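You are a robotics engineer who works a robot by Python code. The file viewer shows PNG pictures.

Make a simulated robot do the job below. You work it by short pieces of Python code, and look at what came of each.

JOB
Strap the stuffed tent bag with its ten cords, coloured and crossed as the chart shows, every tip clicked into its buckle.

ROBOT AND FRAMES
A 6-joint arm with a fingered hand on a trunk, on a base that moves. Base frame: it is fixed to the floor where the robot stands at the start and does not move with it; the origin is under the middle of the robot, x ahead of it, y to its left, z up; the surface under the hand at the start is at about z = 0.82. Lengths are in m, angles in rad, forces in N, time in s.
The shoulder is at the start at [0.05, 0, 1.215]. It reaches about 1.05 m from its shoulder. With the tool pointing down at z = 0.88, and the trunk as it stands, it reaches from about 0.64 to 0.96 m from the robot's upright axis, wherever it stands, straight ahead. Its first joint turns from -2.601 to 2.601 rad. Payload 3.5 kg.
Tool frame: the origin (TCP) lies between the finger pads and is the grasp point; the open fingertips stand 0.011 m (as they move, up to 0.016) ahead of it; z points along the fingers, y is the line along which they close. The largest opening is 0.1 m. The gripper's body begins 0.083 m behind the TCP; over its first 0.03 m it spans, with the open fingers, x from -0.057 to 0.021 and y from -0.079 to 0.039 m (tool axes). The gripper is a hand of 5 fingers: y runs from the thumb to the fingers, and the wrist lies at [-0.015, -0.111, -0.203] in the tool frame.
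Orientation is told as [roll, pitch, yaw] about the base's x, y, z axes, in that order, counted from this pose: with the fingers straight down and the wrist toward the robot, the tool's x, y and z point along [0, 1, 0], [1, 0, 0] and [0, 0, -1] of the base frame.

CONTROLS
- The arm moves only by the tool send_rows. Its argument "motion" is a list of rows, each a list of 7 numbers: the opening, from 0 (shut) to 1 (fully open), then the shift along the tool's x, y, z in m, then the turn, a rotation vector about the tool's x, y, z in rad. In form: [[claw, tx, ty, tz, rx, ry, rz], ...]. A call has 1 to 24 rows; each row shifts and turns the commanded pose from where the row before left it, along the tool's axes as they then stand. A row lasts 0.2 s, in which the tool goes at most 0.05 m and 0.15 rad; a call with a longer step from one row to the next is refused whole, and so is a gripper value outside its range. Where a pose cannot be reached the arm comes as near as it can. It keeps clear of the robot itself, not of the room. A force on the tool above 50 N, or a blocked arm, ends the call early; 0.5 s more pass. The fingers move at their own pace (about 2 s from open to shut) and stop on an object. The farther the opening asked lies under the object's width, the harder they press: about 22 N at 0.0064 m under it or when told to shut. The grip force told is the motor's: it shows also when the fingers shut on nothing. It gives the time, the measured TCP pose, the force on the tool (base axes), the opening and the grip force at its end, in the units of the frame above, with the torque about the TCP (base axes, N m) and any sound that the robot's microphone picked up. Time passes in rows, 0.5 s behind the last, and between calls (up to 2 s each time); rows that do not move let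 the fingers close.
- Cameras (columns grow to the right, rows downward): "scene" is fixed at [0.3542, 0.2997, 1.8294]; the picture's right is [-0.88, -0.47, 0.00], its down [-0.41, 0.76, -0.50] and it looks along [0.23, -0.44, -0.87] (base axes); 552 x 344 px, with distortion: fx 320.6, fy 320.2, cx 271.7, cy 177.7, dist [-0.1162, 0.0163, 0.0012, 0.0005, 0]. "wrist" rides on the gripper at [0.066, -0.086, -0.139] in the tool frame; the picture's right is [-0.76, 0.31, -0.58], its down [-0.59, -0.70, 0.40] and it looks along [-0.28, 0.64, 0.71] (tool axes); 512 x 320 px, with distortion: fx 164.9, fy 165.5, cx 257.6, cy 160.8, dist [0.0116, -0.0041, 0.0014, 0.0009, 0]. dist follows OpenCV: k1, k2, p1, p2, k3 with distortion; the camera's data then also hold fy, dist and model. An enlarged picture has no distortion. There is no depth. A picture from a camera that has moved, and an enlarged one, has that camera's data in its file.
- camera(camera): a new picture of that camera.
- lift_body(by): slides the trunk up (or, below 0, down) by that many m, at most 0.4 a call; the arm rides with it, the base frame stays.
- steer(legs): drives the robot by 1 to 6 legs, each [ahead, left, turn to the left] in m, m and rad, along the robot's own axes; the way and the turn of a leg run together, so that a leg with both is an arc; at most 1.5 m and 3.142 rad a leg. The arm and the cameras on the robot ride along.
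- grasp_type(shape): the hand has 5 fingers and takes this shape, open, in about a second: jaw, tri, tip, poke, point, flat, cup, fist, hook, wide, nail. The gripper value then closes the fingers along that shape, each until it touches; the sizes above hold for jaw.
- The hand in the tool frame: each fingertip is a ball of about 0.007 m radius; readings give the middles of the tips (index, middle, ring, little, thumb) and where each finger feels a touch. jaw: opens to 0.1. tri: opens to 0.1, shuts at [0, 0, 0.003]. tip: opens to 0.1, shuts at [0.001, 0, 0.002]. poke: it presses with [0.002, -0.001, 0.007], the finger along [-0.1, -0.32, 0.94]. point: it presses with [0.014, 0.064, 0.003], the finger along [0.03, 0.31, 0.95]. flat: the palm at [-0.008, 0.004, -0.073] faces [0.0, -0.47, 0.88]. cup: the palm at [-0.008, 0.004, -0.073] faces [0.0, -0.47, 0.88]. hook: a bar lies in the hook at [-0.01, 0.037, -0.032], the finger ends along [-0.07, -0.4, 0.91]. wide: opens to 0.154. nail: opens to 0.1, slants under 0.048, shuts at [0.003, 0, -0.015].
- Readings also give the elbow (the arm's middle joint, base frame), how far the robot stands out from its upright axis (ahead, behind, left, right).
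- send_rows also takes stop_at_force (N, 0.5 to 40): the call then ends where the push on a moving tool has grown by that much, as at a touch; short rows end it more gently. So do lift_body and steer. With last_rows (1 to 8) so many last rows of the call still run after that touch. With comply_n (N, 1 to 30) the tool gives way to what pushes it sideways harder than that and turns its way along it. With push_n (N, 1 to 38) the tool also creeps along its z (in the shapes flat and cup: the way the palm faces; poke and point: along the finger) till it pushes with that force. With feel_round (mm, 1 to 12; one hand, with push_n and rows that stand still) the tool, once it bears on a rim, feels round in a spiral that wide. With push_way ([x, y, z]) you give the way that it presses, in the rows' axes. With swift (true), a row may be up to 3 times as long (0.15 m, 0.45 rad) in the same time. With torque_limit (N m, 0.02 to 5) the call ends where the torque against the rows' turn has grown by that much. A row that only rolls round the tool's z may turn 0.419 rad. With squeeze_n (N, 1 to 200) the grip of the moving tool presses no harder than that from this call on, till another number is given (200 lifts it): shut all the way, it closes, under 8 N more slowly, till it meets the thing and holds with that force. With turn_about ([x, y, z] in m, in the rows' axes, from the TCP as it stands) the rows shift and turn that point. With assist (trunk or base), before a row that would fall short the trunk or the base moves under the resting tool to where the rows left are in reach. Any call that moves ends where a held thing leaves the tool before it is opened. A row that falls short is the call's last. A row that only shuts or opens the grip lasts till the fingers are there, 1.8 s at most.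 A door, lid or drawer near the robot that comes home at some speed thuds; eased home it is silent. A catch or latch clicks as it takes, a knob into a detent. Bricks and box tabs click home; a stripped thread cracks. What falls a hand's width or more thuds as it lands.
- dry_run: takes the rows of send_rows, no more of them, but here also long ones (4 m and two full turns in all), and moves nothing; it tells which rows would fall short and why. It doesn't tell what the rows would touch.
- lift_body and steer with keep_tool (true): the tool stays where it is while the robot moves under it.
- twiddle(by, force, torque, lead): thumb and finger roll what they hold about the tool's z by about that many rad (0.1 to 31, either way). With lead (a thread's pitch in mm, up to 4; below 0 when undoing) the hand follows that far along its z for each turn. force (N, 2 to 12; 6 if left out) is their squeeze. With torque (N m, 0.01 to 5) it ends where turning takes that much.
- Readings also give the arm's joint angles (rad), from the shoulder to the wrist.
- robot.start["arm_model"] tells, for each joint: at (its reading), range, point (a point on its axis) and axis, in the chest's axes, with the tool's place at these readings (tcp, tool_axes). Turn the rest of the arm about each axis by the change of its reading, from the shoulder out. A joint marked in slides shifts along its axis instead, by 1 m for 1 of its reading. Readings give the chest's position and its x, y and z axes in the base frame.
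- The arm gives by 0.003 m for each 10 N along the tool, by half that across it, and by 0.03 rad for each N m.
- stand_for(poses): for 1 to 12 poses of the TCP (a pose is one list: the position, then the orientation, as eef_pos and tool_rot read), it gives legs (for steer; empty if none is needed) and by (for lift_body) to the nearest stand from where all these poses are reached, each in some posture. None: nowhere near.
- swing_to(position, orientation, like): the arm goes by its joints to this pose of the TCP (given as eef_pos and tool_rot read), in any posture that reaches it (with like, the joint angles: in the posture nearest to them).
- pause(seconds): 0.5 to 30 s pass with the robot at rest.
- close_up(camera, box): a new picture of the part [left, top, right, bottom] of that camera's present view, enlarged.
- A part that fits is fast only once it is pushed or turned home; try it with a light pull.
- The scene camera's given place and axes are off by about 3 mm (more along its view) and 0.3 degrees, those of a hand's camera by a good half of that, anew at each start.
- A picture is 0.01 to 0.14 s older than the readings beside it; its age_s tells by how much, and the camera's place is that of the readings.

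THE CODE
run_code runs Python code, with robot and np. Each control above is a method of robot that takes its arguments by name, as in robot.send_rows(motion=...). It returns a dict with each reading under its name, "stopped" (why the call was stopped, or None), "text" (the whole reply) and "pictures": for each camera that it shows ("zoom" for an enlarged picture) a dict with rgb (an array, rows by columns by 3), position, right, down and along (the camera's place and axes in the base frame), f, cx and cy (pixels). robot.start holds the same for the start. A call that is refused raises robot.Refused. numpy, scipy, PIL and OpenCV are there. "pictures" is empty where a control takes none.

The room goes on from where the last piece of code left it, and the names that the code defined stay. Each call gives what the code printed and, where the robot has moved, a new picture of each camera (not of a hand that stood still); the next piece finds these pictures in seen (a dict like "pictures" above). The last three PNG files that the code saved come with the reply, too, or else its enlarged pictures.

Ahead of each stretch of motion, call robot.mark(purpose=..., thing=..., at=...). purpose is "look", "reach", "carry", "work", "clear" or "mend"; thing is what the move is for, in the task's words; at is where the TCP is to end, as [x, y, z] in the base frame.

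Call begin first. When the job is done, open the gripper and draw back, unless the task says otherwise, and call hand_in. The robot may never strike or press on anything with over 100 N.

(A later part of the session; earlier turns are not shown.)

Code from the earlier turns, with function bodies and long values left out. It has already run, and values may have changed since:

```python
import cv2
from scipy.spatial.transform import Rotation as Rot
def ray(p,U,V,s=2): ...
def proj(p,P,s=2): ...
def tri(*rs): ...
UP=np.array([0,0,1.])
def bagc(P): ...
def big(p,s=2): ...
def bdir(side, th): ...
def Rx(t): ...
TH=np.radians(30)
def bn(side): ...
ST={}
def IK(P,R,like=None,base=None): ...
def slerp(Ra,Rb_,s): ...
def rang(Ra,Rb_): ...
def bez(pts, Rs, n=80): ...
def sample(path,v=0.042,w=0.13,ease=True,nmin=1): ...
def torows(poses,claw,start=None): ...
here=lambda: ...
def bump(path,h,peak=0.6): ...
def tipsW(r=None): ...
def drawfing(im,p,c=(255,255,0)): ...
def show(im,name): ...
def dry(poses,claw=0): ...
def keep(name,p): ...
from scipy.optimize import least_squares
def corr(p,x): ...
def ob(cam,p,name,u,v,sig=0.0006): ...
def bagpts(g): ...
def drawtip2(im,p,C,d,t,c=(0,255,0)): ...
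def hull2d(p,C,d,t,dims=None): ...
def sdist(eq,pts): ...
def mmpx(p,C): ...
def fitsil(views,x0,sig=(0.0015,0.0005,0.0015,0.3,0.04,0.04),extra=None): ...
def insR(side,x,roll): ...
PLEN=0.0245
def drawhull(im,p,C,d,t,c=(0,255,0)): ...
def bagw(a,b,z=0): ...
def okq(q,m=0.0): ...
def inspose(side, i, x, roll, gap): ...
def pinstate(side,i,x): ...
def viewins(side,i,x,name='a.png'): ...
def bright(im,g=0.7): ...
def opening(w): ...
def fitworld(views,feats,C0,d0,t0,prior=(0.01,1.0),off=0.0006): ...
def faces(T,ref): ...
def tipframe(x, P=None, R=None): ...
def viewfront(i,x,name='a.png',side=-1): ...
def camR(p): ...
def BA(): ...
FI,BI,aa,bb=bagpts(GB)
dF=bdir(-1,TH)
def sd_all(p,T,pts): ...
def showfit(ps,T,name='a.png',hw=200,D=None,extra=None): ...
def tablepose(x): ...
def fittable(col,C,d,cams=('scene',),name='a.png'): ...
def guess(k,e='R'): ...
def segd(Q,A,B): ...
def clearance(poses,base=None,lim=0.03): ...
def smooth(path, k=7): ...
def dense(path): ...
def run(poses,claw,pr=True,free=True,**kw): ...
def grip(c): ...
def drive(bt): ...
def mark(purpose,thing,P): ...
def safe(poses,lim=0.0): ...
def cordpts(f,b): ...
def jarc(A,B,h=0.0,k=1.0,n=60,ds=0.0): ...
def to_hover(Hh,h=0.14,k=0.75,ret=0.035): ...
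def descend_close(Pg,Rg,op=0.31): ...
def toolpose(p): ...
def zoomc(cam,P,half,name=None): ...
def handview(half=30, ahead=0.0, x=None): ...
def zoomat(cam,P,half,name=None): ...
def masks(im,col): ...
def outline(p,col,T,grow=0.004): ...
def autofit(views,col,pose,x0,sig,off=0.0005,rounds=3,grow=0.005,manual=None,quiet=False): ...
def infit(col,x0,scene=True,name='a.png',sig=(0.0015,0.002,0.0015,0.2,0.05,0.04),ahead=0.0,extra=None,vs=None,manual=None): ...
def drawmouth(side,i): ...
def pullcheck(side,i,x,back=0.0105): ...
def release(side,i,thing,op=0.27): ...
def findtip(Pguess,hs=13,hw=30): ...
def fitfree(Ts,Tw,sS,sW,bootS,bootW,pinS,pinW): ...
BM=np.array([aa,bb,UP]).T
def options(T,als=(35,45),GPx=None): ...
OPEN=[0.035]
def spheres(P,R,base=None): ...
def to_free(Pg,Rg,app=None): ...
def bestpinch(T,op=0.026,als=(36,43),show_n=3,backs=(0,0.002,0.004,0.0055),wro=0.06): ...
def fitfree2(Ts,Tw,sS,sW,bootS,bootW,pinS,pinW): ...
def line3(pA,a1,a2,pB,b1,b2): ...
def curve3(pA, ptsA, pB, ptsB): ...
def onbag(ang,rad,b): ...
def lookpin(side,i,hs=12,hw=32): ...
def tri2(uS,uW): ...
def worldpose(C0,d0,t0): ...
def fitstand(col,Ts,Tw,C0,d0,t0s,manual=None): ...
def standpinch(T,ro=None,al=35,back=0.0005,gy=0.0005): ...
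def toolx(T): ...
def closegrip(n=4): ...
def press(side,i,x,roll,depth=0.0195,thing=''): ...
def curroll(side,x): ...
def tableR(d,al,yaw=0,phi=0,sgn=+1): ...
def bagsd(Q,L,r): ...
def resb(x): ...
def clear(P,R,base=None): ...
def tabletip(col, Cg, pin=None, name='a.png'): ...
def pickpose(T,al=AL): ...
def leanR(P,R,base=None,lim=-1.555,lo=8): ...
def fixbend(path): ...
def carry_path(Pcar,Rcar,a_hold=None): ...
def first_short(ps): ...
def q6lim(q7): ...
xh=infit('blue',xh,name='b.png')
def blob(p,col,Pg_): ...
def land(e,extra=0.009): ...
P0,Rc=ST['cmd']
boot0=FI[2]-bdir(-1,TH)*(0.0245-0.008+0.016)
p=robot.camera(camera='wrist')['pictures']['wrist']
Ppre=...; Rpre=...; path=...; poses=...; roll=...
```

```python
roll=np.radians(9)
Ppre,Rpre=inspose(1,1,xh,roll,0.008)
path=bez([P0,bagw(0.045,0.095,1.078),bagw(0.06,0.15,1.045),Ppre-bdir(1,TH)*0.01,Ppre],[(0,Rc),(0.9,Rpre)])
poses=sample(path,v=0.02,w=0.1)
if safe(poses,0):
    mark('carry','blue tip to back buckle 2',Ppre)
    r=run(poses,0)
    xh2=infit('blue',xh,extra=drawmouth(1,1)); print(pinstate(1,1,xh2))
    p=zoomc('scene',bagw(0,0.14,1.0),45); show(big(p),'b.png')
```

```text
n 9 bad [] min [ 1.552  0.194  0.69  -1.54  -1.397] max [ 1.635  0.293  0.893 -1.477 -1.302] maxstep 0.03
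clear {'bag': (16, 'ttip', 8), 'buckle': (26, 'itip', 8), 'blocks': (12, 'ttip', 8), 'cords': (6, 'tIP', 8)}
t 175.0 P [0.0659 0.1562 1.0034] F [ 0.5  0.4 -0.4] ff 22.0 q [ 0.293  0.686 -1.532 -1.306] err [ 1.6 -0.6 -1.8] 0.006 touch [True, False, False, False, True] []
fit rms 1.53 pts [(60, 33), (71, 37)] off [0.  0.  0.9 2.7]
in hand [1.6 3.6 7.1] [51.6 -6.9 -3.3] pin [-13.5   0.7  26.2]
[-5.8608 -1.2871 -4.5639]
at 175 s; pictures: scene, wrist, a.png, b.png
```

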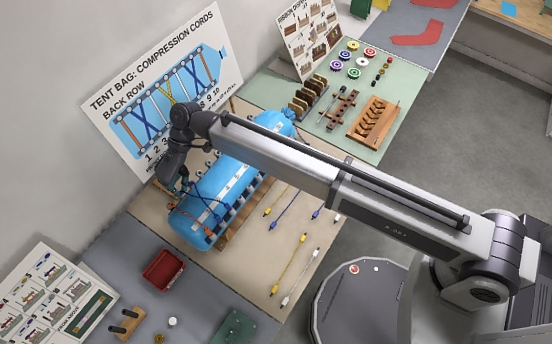

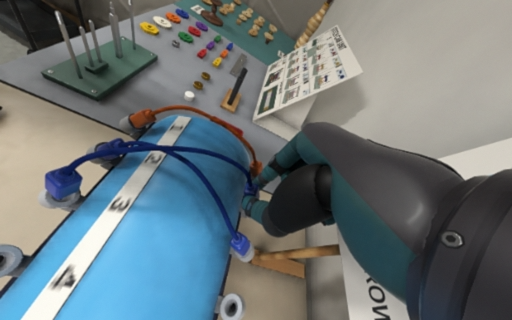

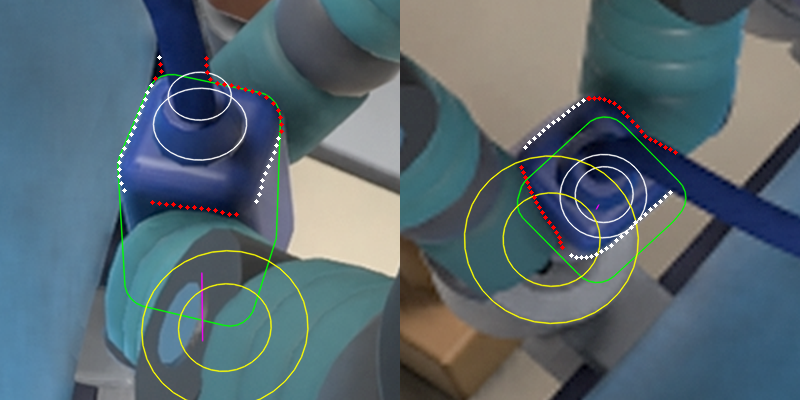

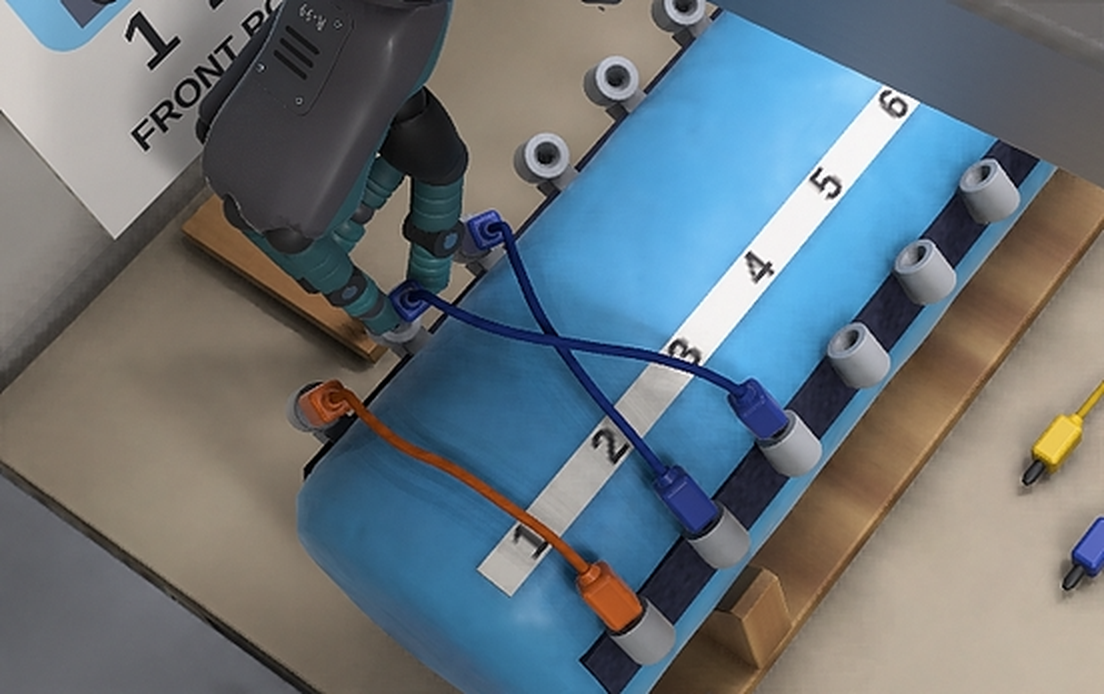

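```python
vs=ST['vs']; ims=[]
for p in vs:
    im=bright(big(p),0.7); u,v=proj(p,tipframe(xh)[0]).astype(int); im2=im.copy(); drawhull(im2,p,*tipframe(xh)); drawmouth(1,1)(im2,p)
    f=lambda im: cv2.copyMakeBorder(im,250,250,250,250,cv2.BORDER_CONSTANT)[v:v+500,u:u+500]
    ims.append(np.vstack([f(im),f(im2)])); print(u-250,v-250)
show(np.hstack(ims),'a.png'); print(pinstate(1,1,xh), ST['r']['touch'] if 'r' in ST else ST.keys())
```

```text
246 88
316 94
[-7.0384  0.2825 -0.2277] [[0.0025, 0.009, 0.0032], None, None, None, [0.0005, -0.0044, 0.0029]]
at 175 s; pictures: a.png
```

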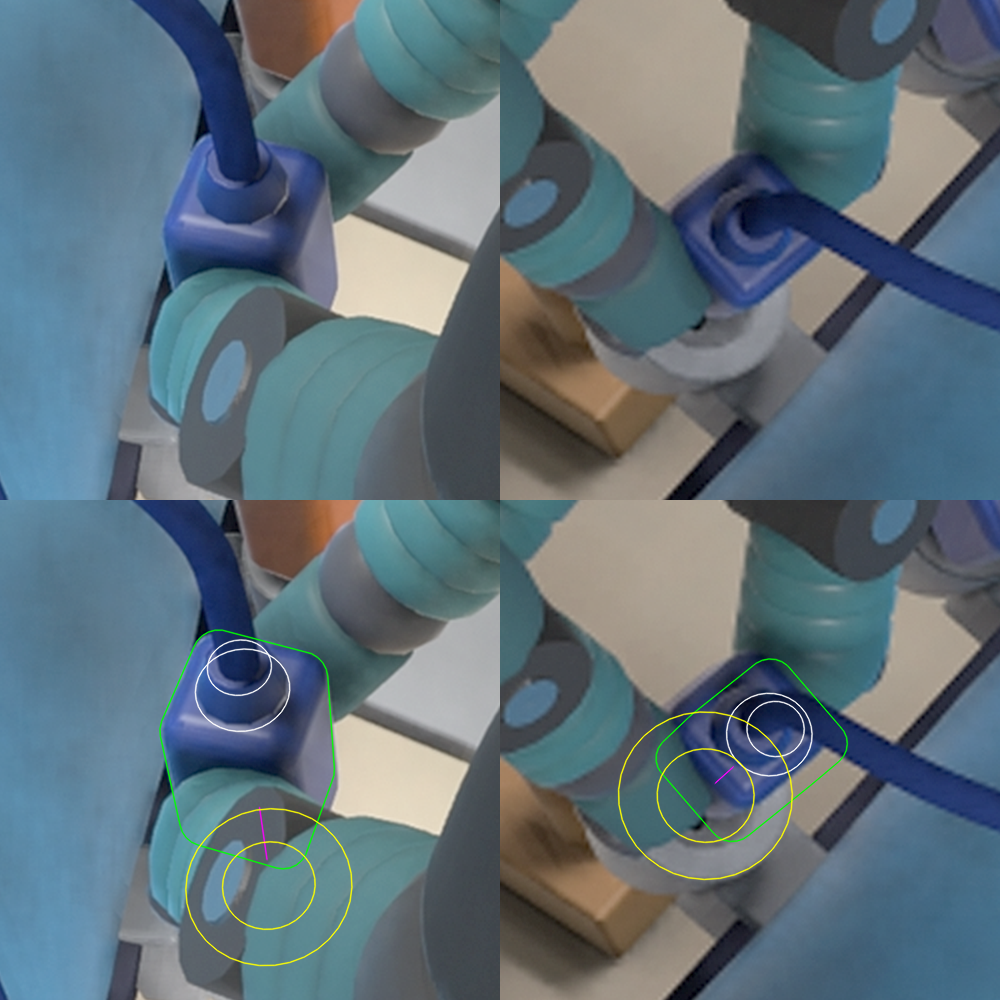

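```python
r=press(1,1,xh,roll,thing='blue')
if 'snap' in str(r.get('heard')):
    f=pullcheck(1,1,xh)
```

```text
t 177.4 P [0.0747 0.1579 0.9875] F [-8.04  2.67 12.27] ff 22.3 q [ 0.307  0.695 -1.518 -1.325] err [-3.2  1.6  6.2] 0.007 touch [True, False, False, False, True] ['heard: snap']
pin [12.5  0.3  1.5] F [-14.8  -1.    1.9]
pull: pin [10.1  0.1  0.4] F [ 4.2 -3.7  1.8] None
at 179 s; pictures: scene, wrist
```

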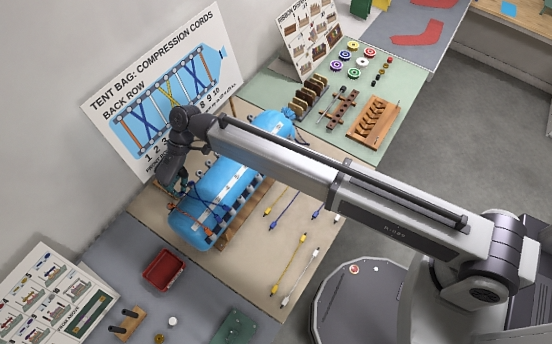

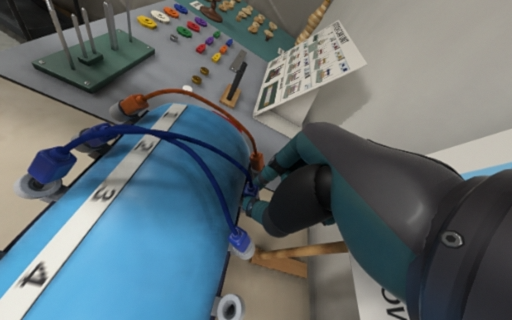

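```python
release(1,1,'blue',op=0.23)
Ts,Tw=lookpin(-1,2,hs=14,hw=40)
```

```text
t 180.8 P [0.0718 0.1573 0.988 ] F [-0.32  0.04 -0.77] ff 0.2 q [ 0.3    0.689 -1.518 -1.319] err [-0.9  0.7 -2.4] 0.004 touch [] []
at 181 s; pictures: scene, wrist, a.png
```

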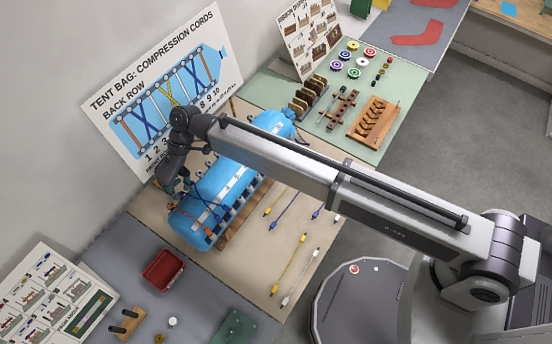

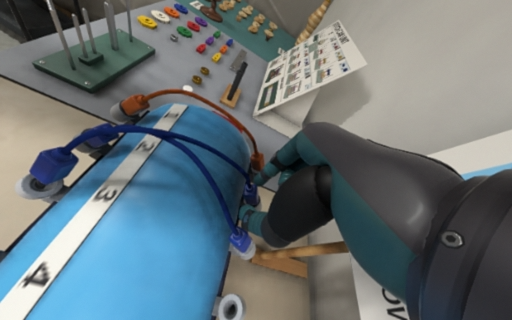

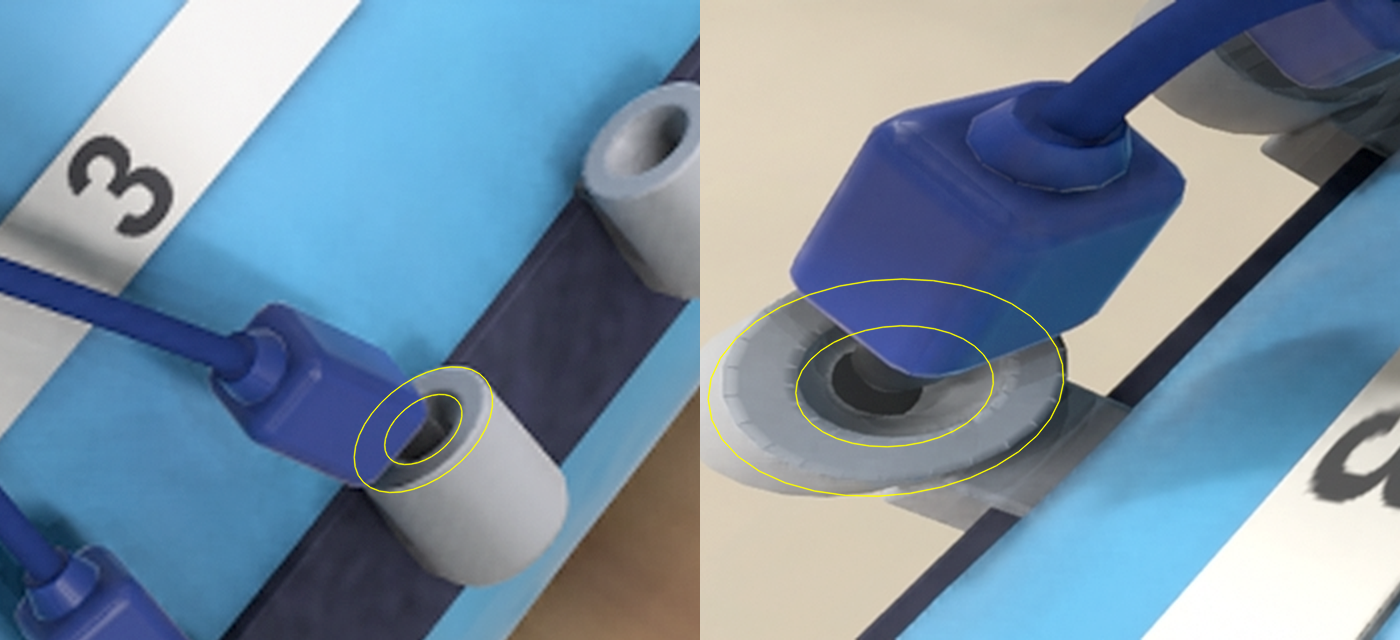

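```python
Pb,e=tri2((245,355),(1062,115)); print('boot',bagc(Pb),e)
d0=(FI[2]+dF*0.004-Pb); print(np.linalg.norm(d0)); d0/=np.linalg.norm(d0); C0=Pb+d0*0.016
t0=bn(-1)-d0*(bn(-1)@d0); t0/=np.linalg.norm(t0)
T=fitstand('blue',Ts,Tw,C0,d0,[Rot.from_rotvec(d0*np.radians(a)).as_matrix()@t0 for a in(-30,0,30)])
print('pin',((T[0]+T[1]*PLEN-FI[2])@np.array([dF,bn(-1),bb]).T*1000).round(1),'tilt',np.degrees(np.arccos(T[1]@dF)))
Pg,Rg=standpinch(T); print(bagc(Pg),IK(Pg,Rg)); OPEN[0]=0.028; clearance([(Pg,Rg)])
```

```text
boot [-0.067   0.1292  1.0046] [0.0007, 0.0007]
0.040941320596022734
res mm 0.37 C [-0.0717  0.1233  0.9872] d [-0.4178 -0.3303 -0.8464] t [-0.9021  0.2615  0.3432] off [-0.   0.4  1.6  2.9]
pin [6.7 0.3 0.3] tilt 19.6300920106761
roll 15.0 pinch off by -0.0
[-0.0722  0.1242  0.9903] [-0.1584  1.5409  0.      0.0414  0.1183 -1.0113 -1.5311]
clear {'bag': (5, 'itip', 0), 'buckle': (8, 'itip', 0), 'blocks': (-2, 'imid', 0), 'cords': (8, 'mid', 0)}
at 181 s; pictures: a.png
```

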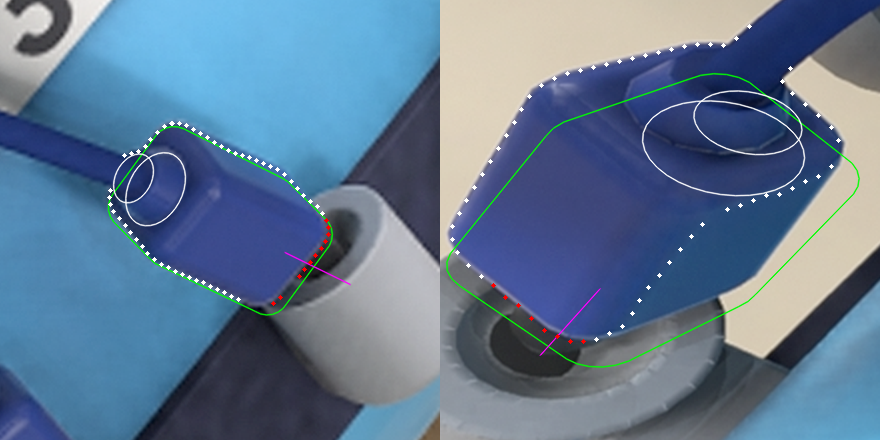

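```python
man=[(792,270),(810,235),(830,200),(852,162),(873,128),(920,110),(980,93),(1040,82),(1150,143),(1183,178),(1181,205),(1160,234),(1140,262),(1120,290),(1100,315),(1050,338),(1000,356),(945,375),(905,369),(850,326),(810,294)]
man=[(u-550,v) for u,v in man]
T=fitstand('blue',Ts,Tw,T[0],T[1],[T[2]],manual=[None,man])
print('pin',((T[0]+T[1]*PLEN-FI[2])@np.array([dF,bn(-1),bb]).T*1000).round(1),'tilt',np.degrees(np.arccos(T[1]@dF)))
for ro in(None,np.radians(-8),np.radians(8)):
    Pg,Rg=standpinch(T,ro); print(bagc(Pg),IK(Pg,Rg))
    for op in(0.028,0.024): OPEN[0]=op; clearance([(Pg,Rg)])
```

```text
res mm 0.18 C [-0.072   0.1244  0.9899] d [-0.3542 -0.3276 -0.8759] t [-0.9224  0.2768  0.2694] off [-0.6  0.3 -0.1  0.2]
pin [4.4 0.3 1.4] tilt 20.663216421320747
roll 17.0 pinch off by -0.0
[-0.0728  0.1253  0.9929] [-0.1736  1.5282  0.      0.0261  0.0793 -0.9199 -1.5035]
clear {'bag': (7, 'itip', 0), 'buckle': (10, 'itip', 0), 'blocks': (-1, 'imid', 0), 'cords': (8, 'imid', 0)}
clear {'bag': (8, 'itip', 0), 'buckle': (11, 'itip', 0), 'blocks': (0, 'imid', 0), 'cords': (9, 'imid', 0)}
roll 17.0 pinch off by -8.0
[-0.0727  0.125   0.993 ] [-0.1223  1.5363  0.      0.0323  0.2504 -0.9888 -1.708 ]
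clear {'bag': (9, 'itip', 0), 'buckle': (9, 'itip', 0), 'blocks': (2, 'itip', 0), 'cords': (13, 'imid', 0)}
clear {'bag': (10, 'itip', 0), 'buckle': (10, 'itip', 0), 'blocks': (4, 'itip', 0), 'cords': (13, 'imid', 0)}
roll 17.0 pinch off by 8.0
[-0.0728  0.1255  0.9928] [-0.2262  1.5171  0.      0.0247 -0.1147 -0.8825 -1.276 ]
clear {'bag': (4, 'itip', 0), 'buckle': (10, 'imid', 0), 'blocks': (-6, 'imid', 0), 'cords': (4, 'imid', 0)}
clear {'bag': (5, 'itip', 0), 'buckle': (10, 'imid', 0), 'blocks': (-5, 'imid', 0), 'cords': (4, 'imid', 0)}
at 181 s; pictures: a.png
```

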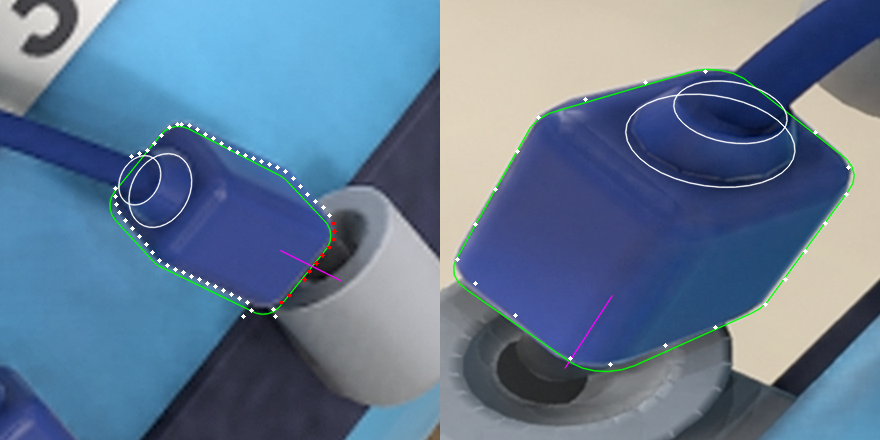

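```python
Pg,Rg=standpinch(T,np.radians(-8)); OPEN[0]=0.026
poses=to_free(Pg,Rg)
OPEN[0]=0.023; clearance(poses[:3]); OPEN[0]=0.026
print(safe(poses,-0.003))
for P,R in poses: print(bagc(P).round(3),{k:(round(v*1000),n) for k,(v,n) in clear(P,R).items() if v<0.012})
```

```text
roll 17.0 pinch off by -8.0
clear {'blocks': (14, 'itip', 0), 'cords': (19, 'ttip', 0)}
n 13 bad [] min [ 1.536  0.018  0.228 -1.545 -1.708] max [ 1.669  0.303  0.683 -0.989 -1.302] maxstep 0.11
clear {'bag': (9, 'itip', 12), 'buckle': (10, 'itip', 12), 'blocks': (1, 'itip', 10), 'cords': (12, 'itip', 9)}
True
[0.076 0.155 1.017] {}
[0.07  0.154 1.035] {}
[0.049 0.151 1.049] {}
[0.022 0.149 1.056] {}
[-0.006  0.147  1.059] {}
[-0.034  0.145  1.057] {}
[-0.061  0.144  1.051] {}
[-0.084  0.141  1.039] {}
[-0.09   0.134  1.016] {'blocks': (12, 'itip')}
[-0.082  0.13   1.005] {'blocks': (3, 'itip'), 'cords': (12, 'itip')}
[-0.077  0.127  0.998] {'buckle': (11, 'itip'), 'blocks': (1, 'itip'), 'cords': (12, 'itip')}
[-0.074  0.126  0.995] {'bag': (11, 'itip'), 'buckle': (10, 'itip'), 'blocks': (2, 'itip')}
[-0.073  0.125  0.993] {'bag': (9, 'itip'), 'buckle': (10, 'itip'), 'blocks': (3, 'itip')}
at 181 s; pictures: scene, wrist
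```

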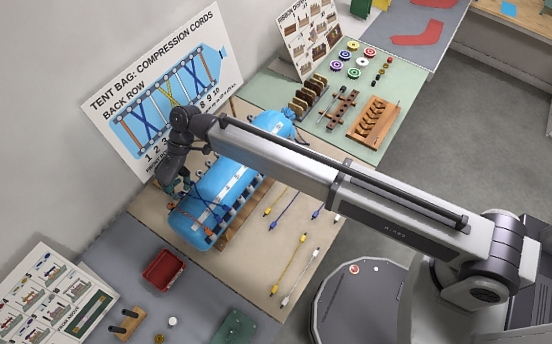

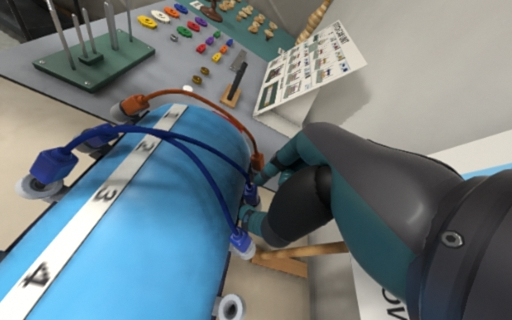

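```python
mark('reach','blue tip standing in front buckle 3',Pg)
r=run(poses,[0.23]*2+[0.265]*(len(poses)-2))
x0=toolx(T); print(x0[:3]*1000,np.degrees(x0[3:]))
x1=infit('blue',x0,scene=False,sig=(0.001,0.002,0.001,0.06,0.06,0.12),ahead=0.005,extra=drawmouth(-1,2))
```

```text
t 183.8 P [-0.0716  0.1244  0.9947] F [ 0.4 -0.3  0.1] ff 0.1 q [ 0.035  0.253 -0.991 -1.71 ] err [ 1.1 -0.7  1.7] 0.001 touch [] []
[1.9021 0.9589 3.1755] [144.9984   0.0185   7.9857]
fit rms 0.64 pts [(70, 5)] off [0. 0.]
in hand [4.5 1.7 4.6] [143.7   0.5   0.4] pin [24.2  1.5 19.1]
at 184 s; pictures: scene, wrist, a.png
```

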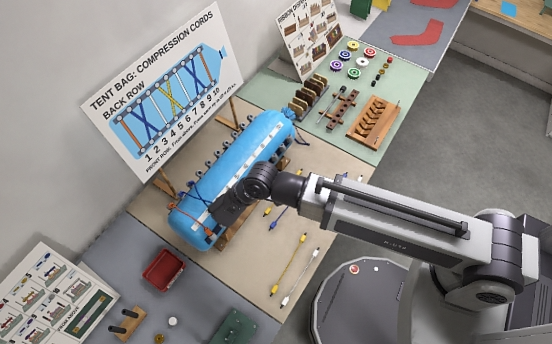

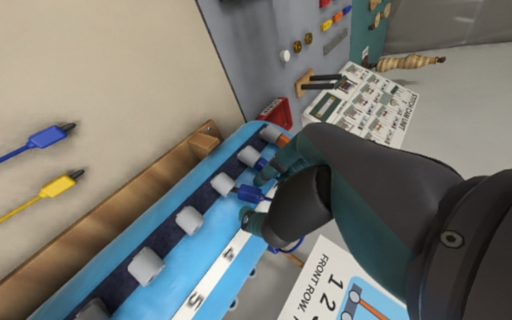

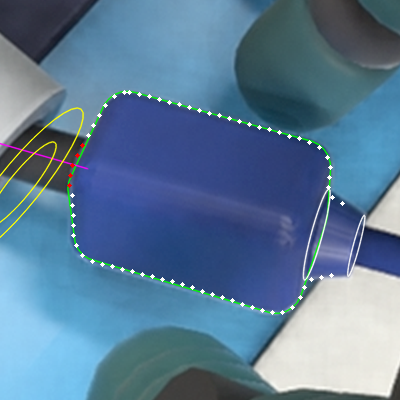

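```python
def centre_close(x1,gy=0.0012,back=0.0008,op=0.265):
    _,dt,_=tipframe(x1,np.zeros(3),np.eye(3)); sh=x1[:3]-dt*back-np.array([0.0008,gy,0.0027]); P0,Rc=ST['cmd']; G=(P0+Rc@sh,Rc); print('shift',(sh*1000).round(1))
    r=run([G]*6,[op,op,0,0,0,0],free=False); t=r.get('touch'); print('touch',t and (t[0],t[4])); x=x1.copy(); x[:3]-=sh; return x
x0=centre_close(x1)
xf=infit('blue',x0,scene=False,sig=(0.001,0.002,0.001,0.06,0.06,0.12),ahead=0.005,extra=drawmouth(-1,2)); print(pinstate(-1,2,xf),np.degrees(curroll(-1,xf)))
```

```text
shift [3.  0.5 1.4]
t 187.2 P [-0.0747  0.1244  0.993 ] F [ 0.05 -0.33  0.34] ff 22.3 q [ 0.033  0.255 -0.986 -1.714] err [-0.7  0.2  2.2] 0.001 touch [True, False, False, False, True] []
touch ([0.0021, 0.0144, 0.0028], [-0.0019, 0.0007, 0.0019])
fit rms 1.55 pts [(60, 42)] off [-0.  0.]
in hand [-2.1  9.2  1.8] [139.7  12.6   0.9] pin [16.2  3.9 17.2]
[ 2.     -1.1572  4.7693] 7.802647427068047
at 187 s; pictures: scene, wrist, a.png
```

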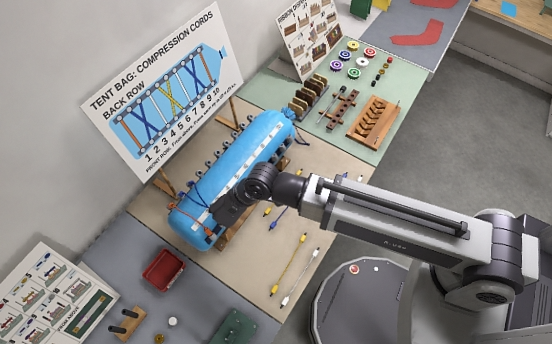

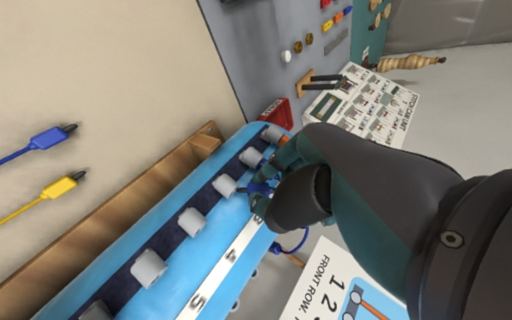

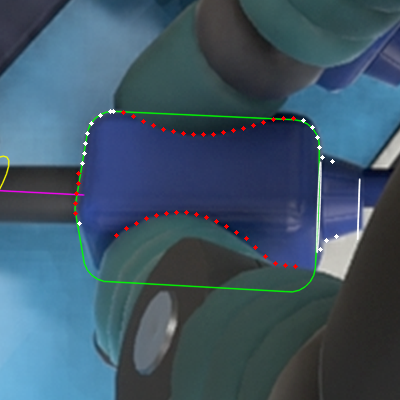

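```python
print(ST['r']['text'])
p=handview(45,0.012,xf); im=bright(big(p),0.75); im2=im.copy(); drawhull(im2,p,*tipframe(xf)); drawmouth(-1,2)(im2,p); show(np.vstack([im,im2]),'a.png')
ps=zoomc('scene',FI[2]-dF*0.015,16); im=bright(big(ps),0.75); drawhull(im,ps,*tipframe(xf)); drawmouth(-1,2)(im,ps); show(im,'b.png')
```

```text
time_s: 187.2
eef_pos: [0.6497, 0.0228, 0.993]
tool_rot: [-0.607, 0.366, 1.446]
ft_force: [1.3, 1.6, 1.5]
mean force: [0.05, -0.33, 0.34]
wrist_torque: [-0.01, -0.03, 0.0]
gripper_width: 0.0145
finger_force: 22.3
shape: tip
fingertips: [[0.0016, 0.0163, 0.0031], [-0.009, -0.0108, -0.0397], [-0.0229, -0.0199, -0.0527], [-0.0318, -0.0178, -0.0616], [-0.0036, -0.0043, 0.0005]]
touch: [[0.0021, 0.0144, 0.0028], -, -, -, [-0.0019, 0.0007, 0.0019]]
joint angles: [-0.119, 1.534, 0.0, 0.033, 0.255, -0.986, -1.714]
elbow: [0.4475, -0.0201, 1.2015]
joints allow a turn about the tool's z of: [0.175, -1.92]
trunk travel left (down, up): [-0.71, 0.0]
robot x, y, heading: [-0.0127, -0.0656, -0.003]
stands out: [0.692, 0.344, 0.32, 0.319]
chest position: [-0.0163, -0.0674, 1.2157]
chest axes: [[1.0, -0.0013, 0.0007], [0.0013, 1.0, -0.0008], [-0.0007, 0.0008, 1.0]]
at 187 s; pictures: a.png, b.png
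```

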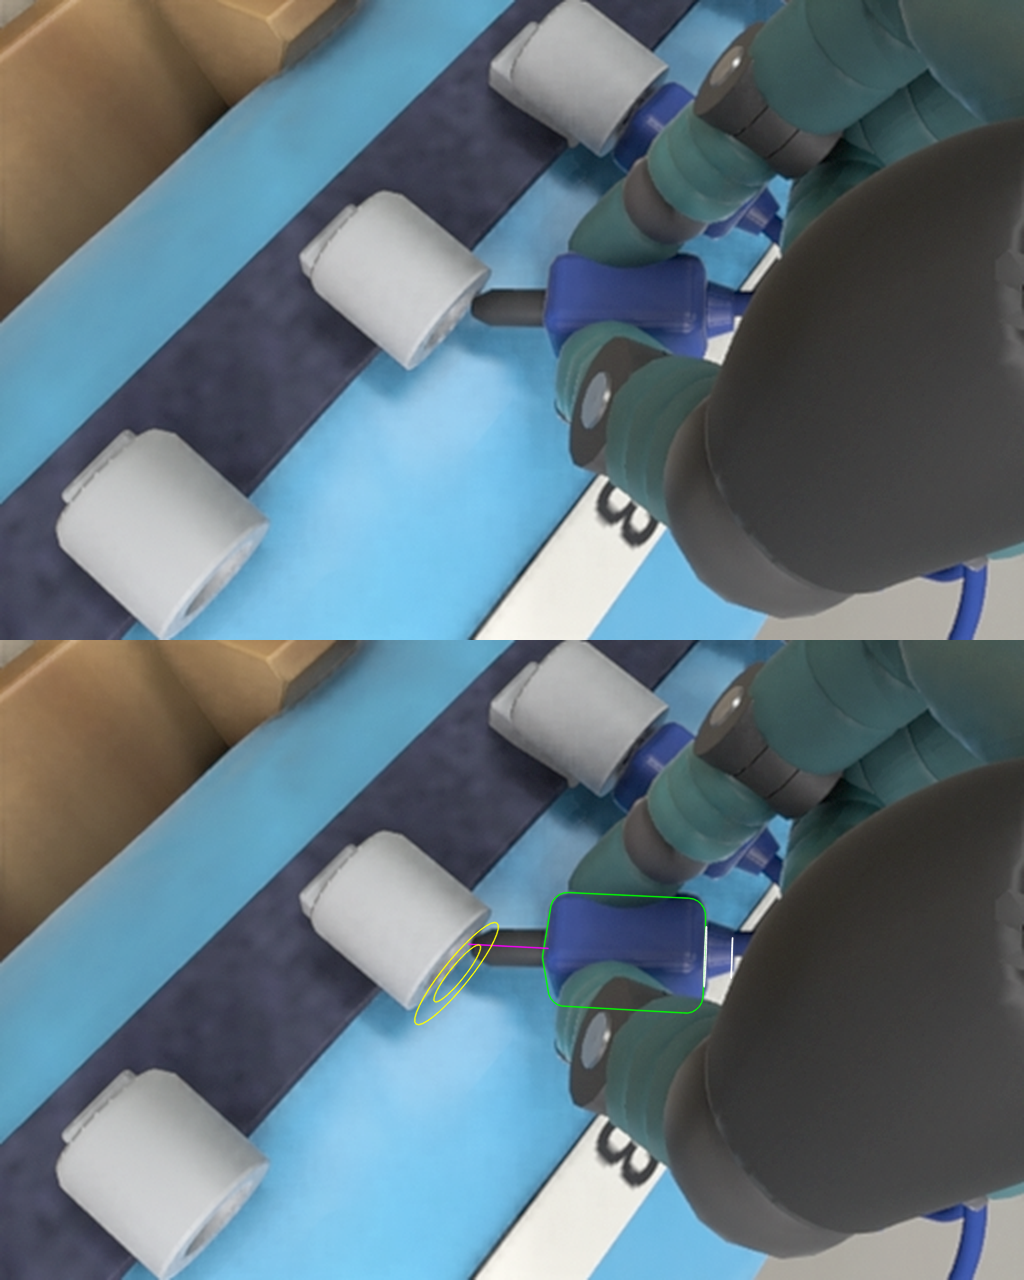

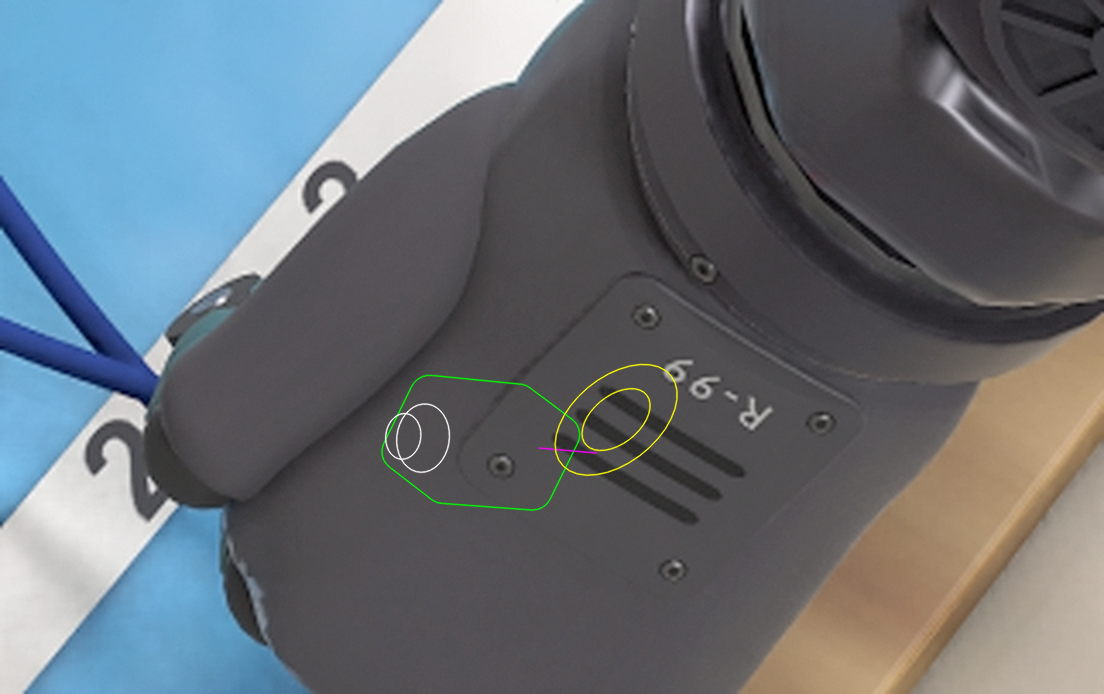

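```python
def infit2(col,x0,p,pinpts=None,man=None,name='a.png',extra=None,hw=260):
    # outline + touch points (+ pixels on the pin's middle line: [end, ...])
    t=ST['r']['touch']; ti,tt=np.array(t[0]),np.array(t[4]); m=(ti+tt)/2; x=np.array(x0,float)
    for it in range(3):
        pts,hd=outline(p,col,tipframe(x),0.005 if it==0 else 0.003) if man is None else (np.array(man,float),np.zeros(len(man),bool))
        def res(x):
            T=tipframe(x); mm=mmpx(p,T[0]); s1,s2=sd_all(p,T,pts); s=np.minimum(s1,s2)*mm
            s=np.where(hd&(s<0),0.0002*np.tanh(s/0.0008),s)*np.where(s2<s1,0.3,1); out=list(s/0.00035)
            c,d,tn=tipframe(x,np.zeros(3),np.eye(3)); sn=np.cross(d,tn); L=(ti-tt)/np.linalg.norm(ti-tt)
            out+=[(c-m)@sn/0.00015,(L@d)/0.05,(L@tn)/0.05,(c-m)@tn/0.0015]
            if pinpts is not None:
                e=proj(p,T[0]+T[1]*PLEN); b=proj(p,T[0]+T[1]*0.012); n=np.array([-(e-b)[1],(e-b)[0]]); n/=np.linalg.norm(n)
                out+=[(np.array(q)-e)@n*mm/0.00008 for q in pinpts]
            return np.r_[out,(x-x0)/np.array([0.004]*3+[0.3]*3)]
        s=least_squares(res,x,x_scale=[0.001]*3+[0.05]*3,loss='soft_l1',f_scale=2,max_nfev=40); x=s.x
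    c,d,_=tipframe(x,np.zeros(3),np.eye(3)); print('rms',np.sqrt(np.mean(s.fun**2)).round(2),'in hand',(x[:3]*1000).round(1),np.degrees(x[3:]).round(1),'pin',((c+d*PLEN)*1000).round(1))
    showfit([p],tipframe(x),name,hw=hw,D=[(pts,hd)],extra=extra); return x
xf2=infit2('blue',xf,p,pinpts=[(475,307),(540,307)],extra=drawmouth(-1,2)); print(pinstate(-1,2,xf2),np.degrees(curroll(-1,xf2)), np.degrees(np.arccos(tipframe(xf2)[1]@dF)))
for rd in(0,8,15,22):
    G=inspose(-1,2,xf2,np.radians(rd),0.003); G2=inspose(-1,2,xf2,np.radians(rd),-0.013); print(rd,IK(*G).round(3),IK(*G2).round(3),rang(G[1],ST['R'])); OPEN[0]=0.026; clearance([G,G2])
```

```text
rms 3.23 in hand [-0.8  9.  -0.3] [137.9  15.6 -31.9] pin [16.7  2.4 15.5]
[1.3303 0.835  3.84  ] -19.622401176997197 37.6295250829822
0 [-0.069  1.521  0.     0.02   0.274 -0.839 -1.041] [-0.071  1.492  0.     0.013  0.279 -0.811 -1.048] 0.7412983582988005
clear {'bag': (3, 'itip', 1), 'buckle': (5, 'itip', 1), 'blocks': (8, 'imid', 1), 'cords': (12, 'imid', 0)}
8 [-0.127  1.527  0.     0.02   0.047 -0.829 -0.794] [-0.13   1.498  0.     0.013  0.045 -0.8   -0.791] 0.8139664235209846
clear {'bag': (2, 'itip', 1), 'buckle': (5, 'itip', 1), 'blocks': (6, 'imid', 1), 'cords': (10, 'imid', 0)}
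15 [-0.177  1.53   0.     0.025 -0.146 -0.855 -0.583] [-0.181  1.501  0.     0.018 -0.153 -0.827 -0.572] 0.8900740953636568
clear {'bag': (1, 'itip', 1), 'buckle': (5, 'itip', 1), 'blocks': (4, 'imid', 1), 'cords': (7, 'imid', 0)}
22 [-0.224  1.529  0.     0.033 -0.32  -0.908 -0.392] [-0.229  1.501  0.     0.027 -0.331 -0.883 -0.375] 0.975014687374173
clear {'bag': (0, 'itip', 1), 'buckle': (5, 'itip', 1), 'blocks': (4, 'imid', 1), 'cords': (6, 'imid', 0)}
at 187 s; pictures: a.png
```

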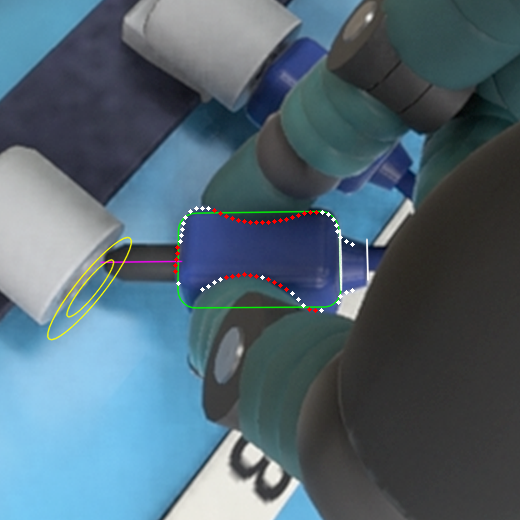

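```python
im=bright(big(p),0.6); crop=cv2.resize(im[220:400,440:780],None,fx=3,fy=3,interpolation=cv2.INTER_CUBIC); show(crop,'b.png')
man=[(556,257),(568,253),(690,254),(702,260),(706,275),(706,340),(699,354),(550,270),(547,290),(546,325),(549,342),(556,353)]
xf2=infit2('blue',xf,p,pinpts=[(475,307),(540,307)],man=man,extra=drawmouth(-1,2)); print(pinstate(-1,2,xf2),np.degrees(curroll(-1,xf2)), np.degrees(np.arccos(tipframe(xf2)[1]@dF)))
for rd in(0,8,15,22):
    G=inspose(-1,2,xf2,np.radians(rd),0.003); G2=inspose(-1,2,xf2,np.radians(rd),-0.013); print(rd,IK(*G).round(3),IK(*G2).round(3),rang(G[1],ST['R'])); OPEN[0]=0.026; clearance([G,G2])
```

```text
rms 0.86 in hand [-0.9  8.2 -0.7] [141.9  16.5  -8.3] pin [17.6  1.2 13.8]
[1.1012 2.9993 3.1445] 0.7668123886676337 36.73451820183279
0 [ 0.078  1.472  0.     0.035  0.819 -0.989 -1.673] [ 0.077  1.443  0.     0.029  0.833 -0.969 -1.699] 0.6442167720295411
clear {'bag': (6, 'itip', 1), 'buckle': (3, 'ttip', 1), 'blocks': (15, 'imid', 1), 'cords': (21, 'imid', 1)}
8 [ 0.027  1.485  0.     0.021  0.659 -0.881 -1.496] [ 0.026  1.456  0.     0.015  0.674 -0.858 -1.519] 0.6454283314592414
clear {'bag': (4, 'itip', 1), 'buckle': (4, 'ttip', 1), 'blocks': (12, 'imid', 1), 'cords': (17, 'imid', 1)}
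15 [-0.023  1.496  0.     0.013  0.484 -0.808 -1.305] [-0.025  1.466  0.     0.007  0.496 -0.781 -1.322] 0.6699445384974483
clear {'bag': (3, 'itip', 1), 'buckle': (5, 'itip', 1), 'blocks': (9, 'imid', 1), 'cords': (14, 'imid', 1)}
22 [-0.075  1.504  0.     0.01   0.278 -0.764 -1.084] [-0.078  1.474  0.     0.003  0.284 -0.734 -1.092] 0.714067430823419
clear {'bag': (2, 'itip', 1), 'buckle': (5, 'itip', 1), 'blocks': (7, 'imid', 1), 'cords': (12, 'imid', 1)}
at 187 s; pictures: b.png, a.png
```

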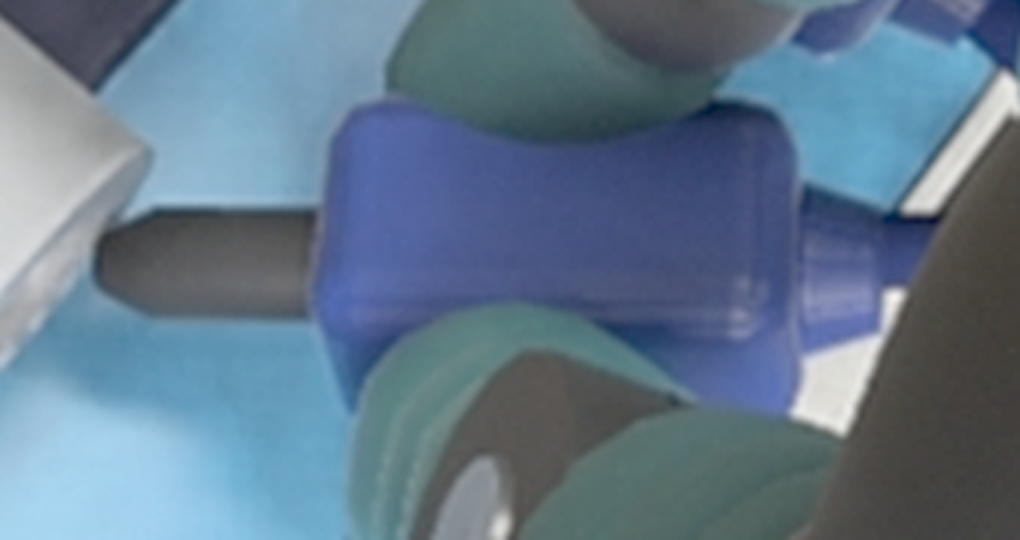

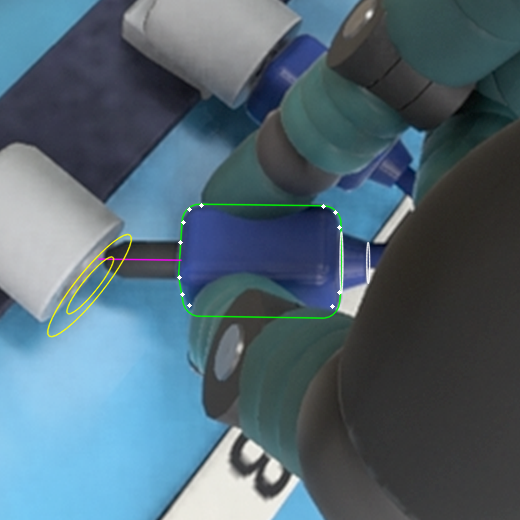

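```python
def pivot(x,G,n=6):
    P0,Rc=ST['cmd']; c,d,_=tipframe(x,np.zeros(3),np.eye(3)); e=c+d*PLEN; E0=P0+Rc@e; E1=G[0]+G[1]@e; out=[]
    for s in np.linspace(0,1,n+1)[1:]:
        R=slerp(Rc,G[1],np.sin(s*np.pi/2)*0.3+0.7*s); out.append((E0+(E1-E0)*min(1,2.5*s)-R@e,R))
    return out
rollf=np.radians(5)
G=inspose(-1,2,xf2,rollf,0.0025); poses=pivot(xf2,G,6)+[G]
if safe(poses,-0.001):
    mark('carry','blue tip into line with front buckle 3',G[0]); r=run(poses,0)
    print(r['touch'])
    p=handview(45,0.012,xf2); im=bright(big(p),0.75); im2=im.copy(); drawhull(im2,p,*tipframe(xf2)); drawmouth(-1,2)(im2,p); show(np.vstack([im[100:540],im2[100:540]]),'a.png')
    ps=zoomc('scene',FI[2]-dF*0.015,16); im=bright(big(ps),0.75); drawhull(im,ps,*tipframe(xf2)); drawmouth(-1,2)(im,ps); show(im,'b.png')
```

```text
n 7 bad [] min [ 1.48   0.026  0.344 -0.976 -1.683] max [ 1.528  0.032  0.724 -0.919 -1.568] maxstep 0.09
clear {'bag': (9, 'itip', 0), 'buckle': (12, 'ttip', 5), 'blocks': (4, 'imid', 0), 'cords': (11, 'imid', 0)}
t 189.1 P [-0.0674  0.1078  0.995 ] F [ 0.1  0.  -0.1] ff 21.8 q [ 0.028  0.719 -0.929 -1.564] err [0.6 0.1 1.6] 0.005 touch [True, False, False, False, True] []
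[[0.001, 0.0151, 0.0019], None, None, None, [0.0048, 0.0008, 0.0014]]
at 189 s; pictures: scene, wrist, a.png, b.png
```

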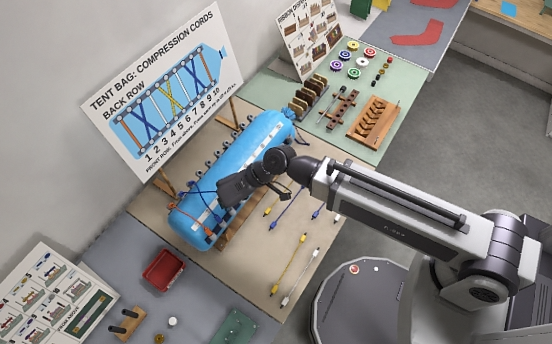

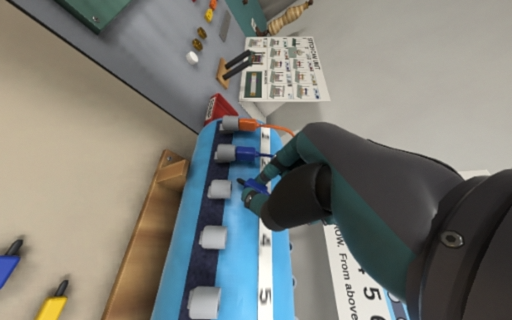

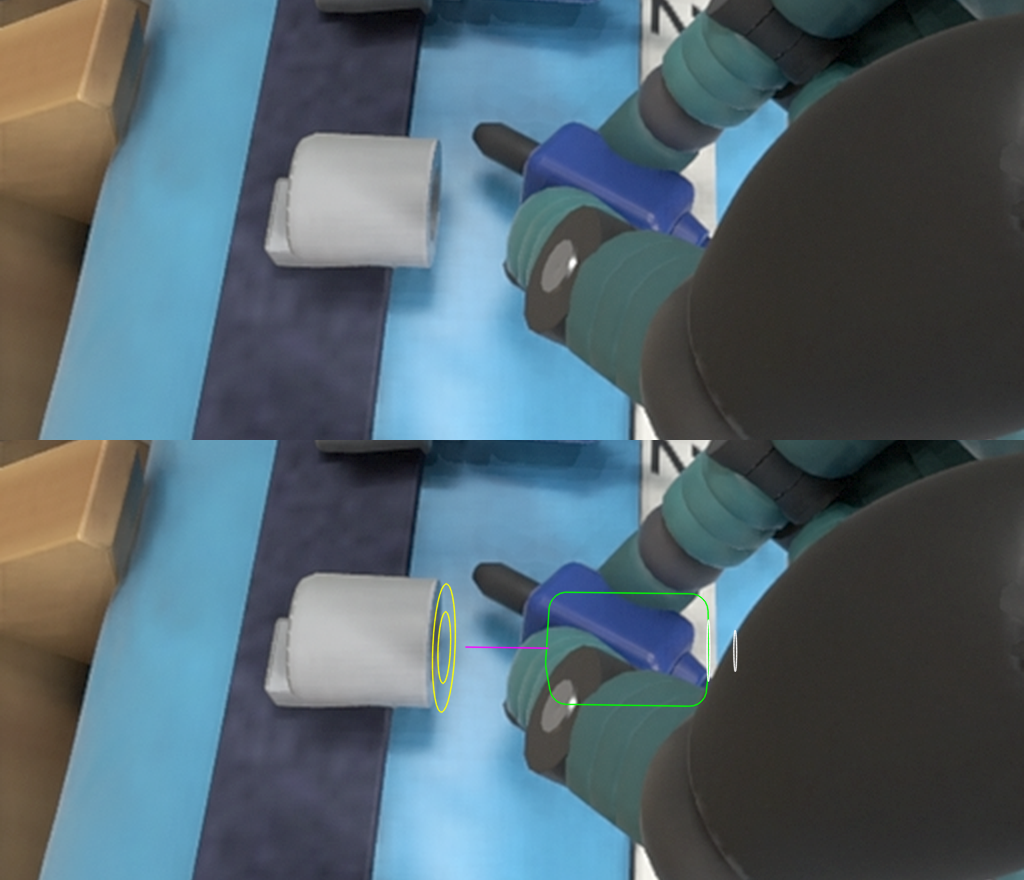

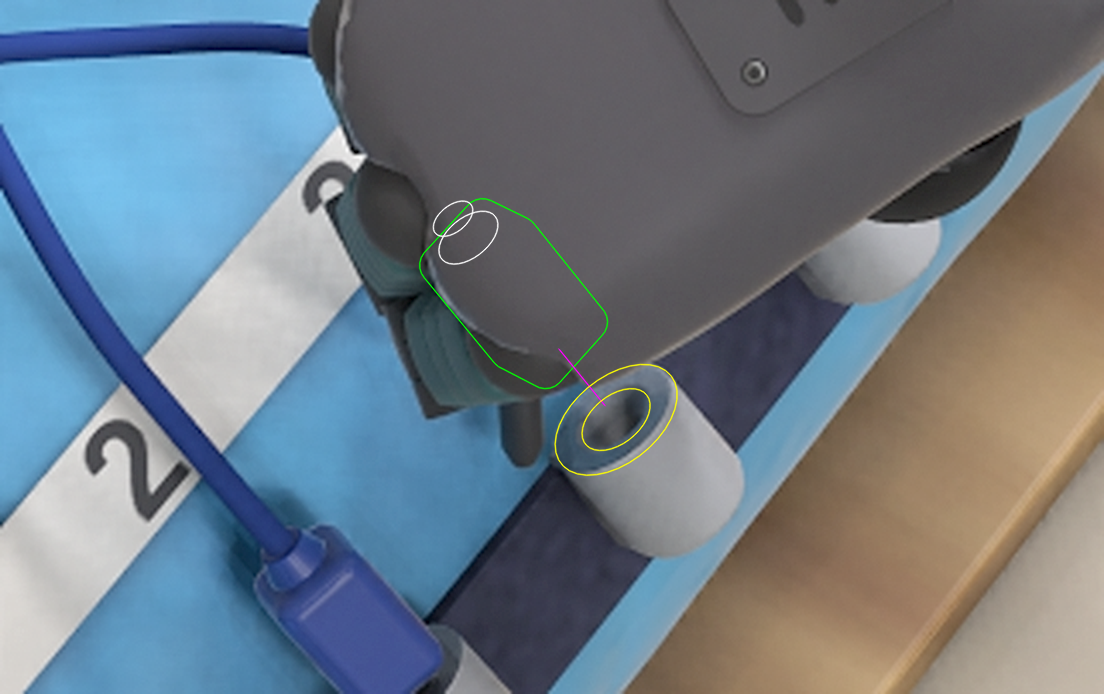

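```python
print(ST['r']['fingertips'])
Pe,e=tri(ray(ps,524,466),ray(p,474,231)); print('pin end by two views',((Pe-FI[2])@np.array([dF,bn(-1),bb]).T*1000).round(1),e,'tool',(ST['R'].T@(Pe-ST['P'])*1000).round(1))
man=[(570,223),(585,226),(560,230),(540,248),(527,262),(522,295),(686,280),(694,292),(692,306),(665,332)]
x3=infit2('blue',np.array([0.003,0.008,0.001,np.radians(142),np.radians(-15),0]),p,pinpts=[(476,232),(528,259)],man=man,extra=drawmouth(-1,2)); print(pinstate(-1,2,x3),np.degrees(curroll(-1,x3)), np.degrees(np.arccos(tipframe(x3)[1]@dF)),tipframe(x3)[1]@np.array([dF,bn(-1),bb]).T)
im=bright(big(ps),0.75); drawhull(im,ps,*tipframe(x3)); drawmouth(-1,2)(im,ps); show(im,'b.png')
```

```text
[[-0.0002, 0.0161, 0.0026], [-0.0077, -0.0148, -0.0493], [-0.0239, -0.0195, -0.0546], [-0.032, -0.0173, -0.0638], [0.0061, -0.0034, 0.0017]]
pin end by two views [-3.5 -3.8 13.4] [0.0008, 0.0008] tool [20.  14.7 16.6]
rms 1.55 in hand [2.3 7.9 0.9] [151.8  -9.5   8.7] pin [23.6 12.  12.3]
[-2.5681  2.3168 12.2224] 18.487063947634347 27.850466035873563 [0.8842 0.0666 0.4624]
at 189 s; pictures: a.png, b.png
```

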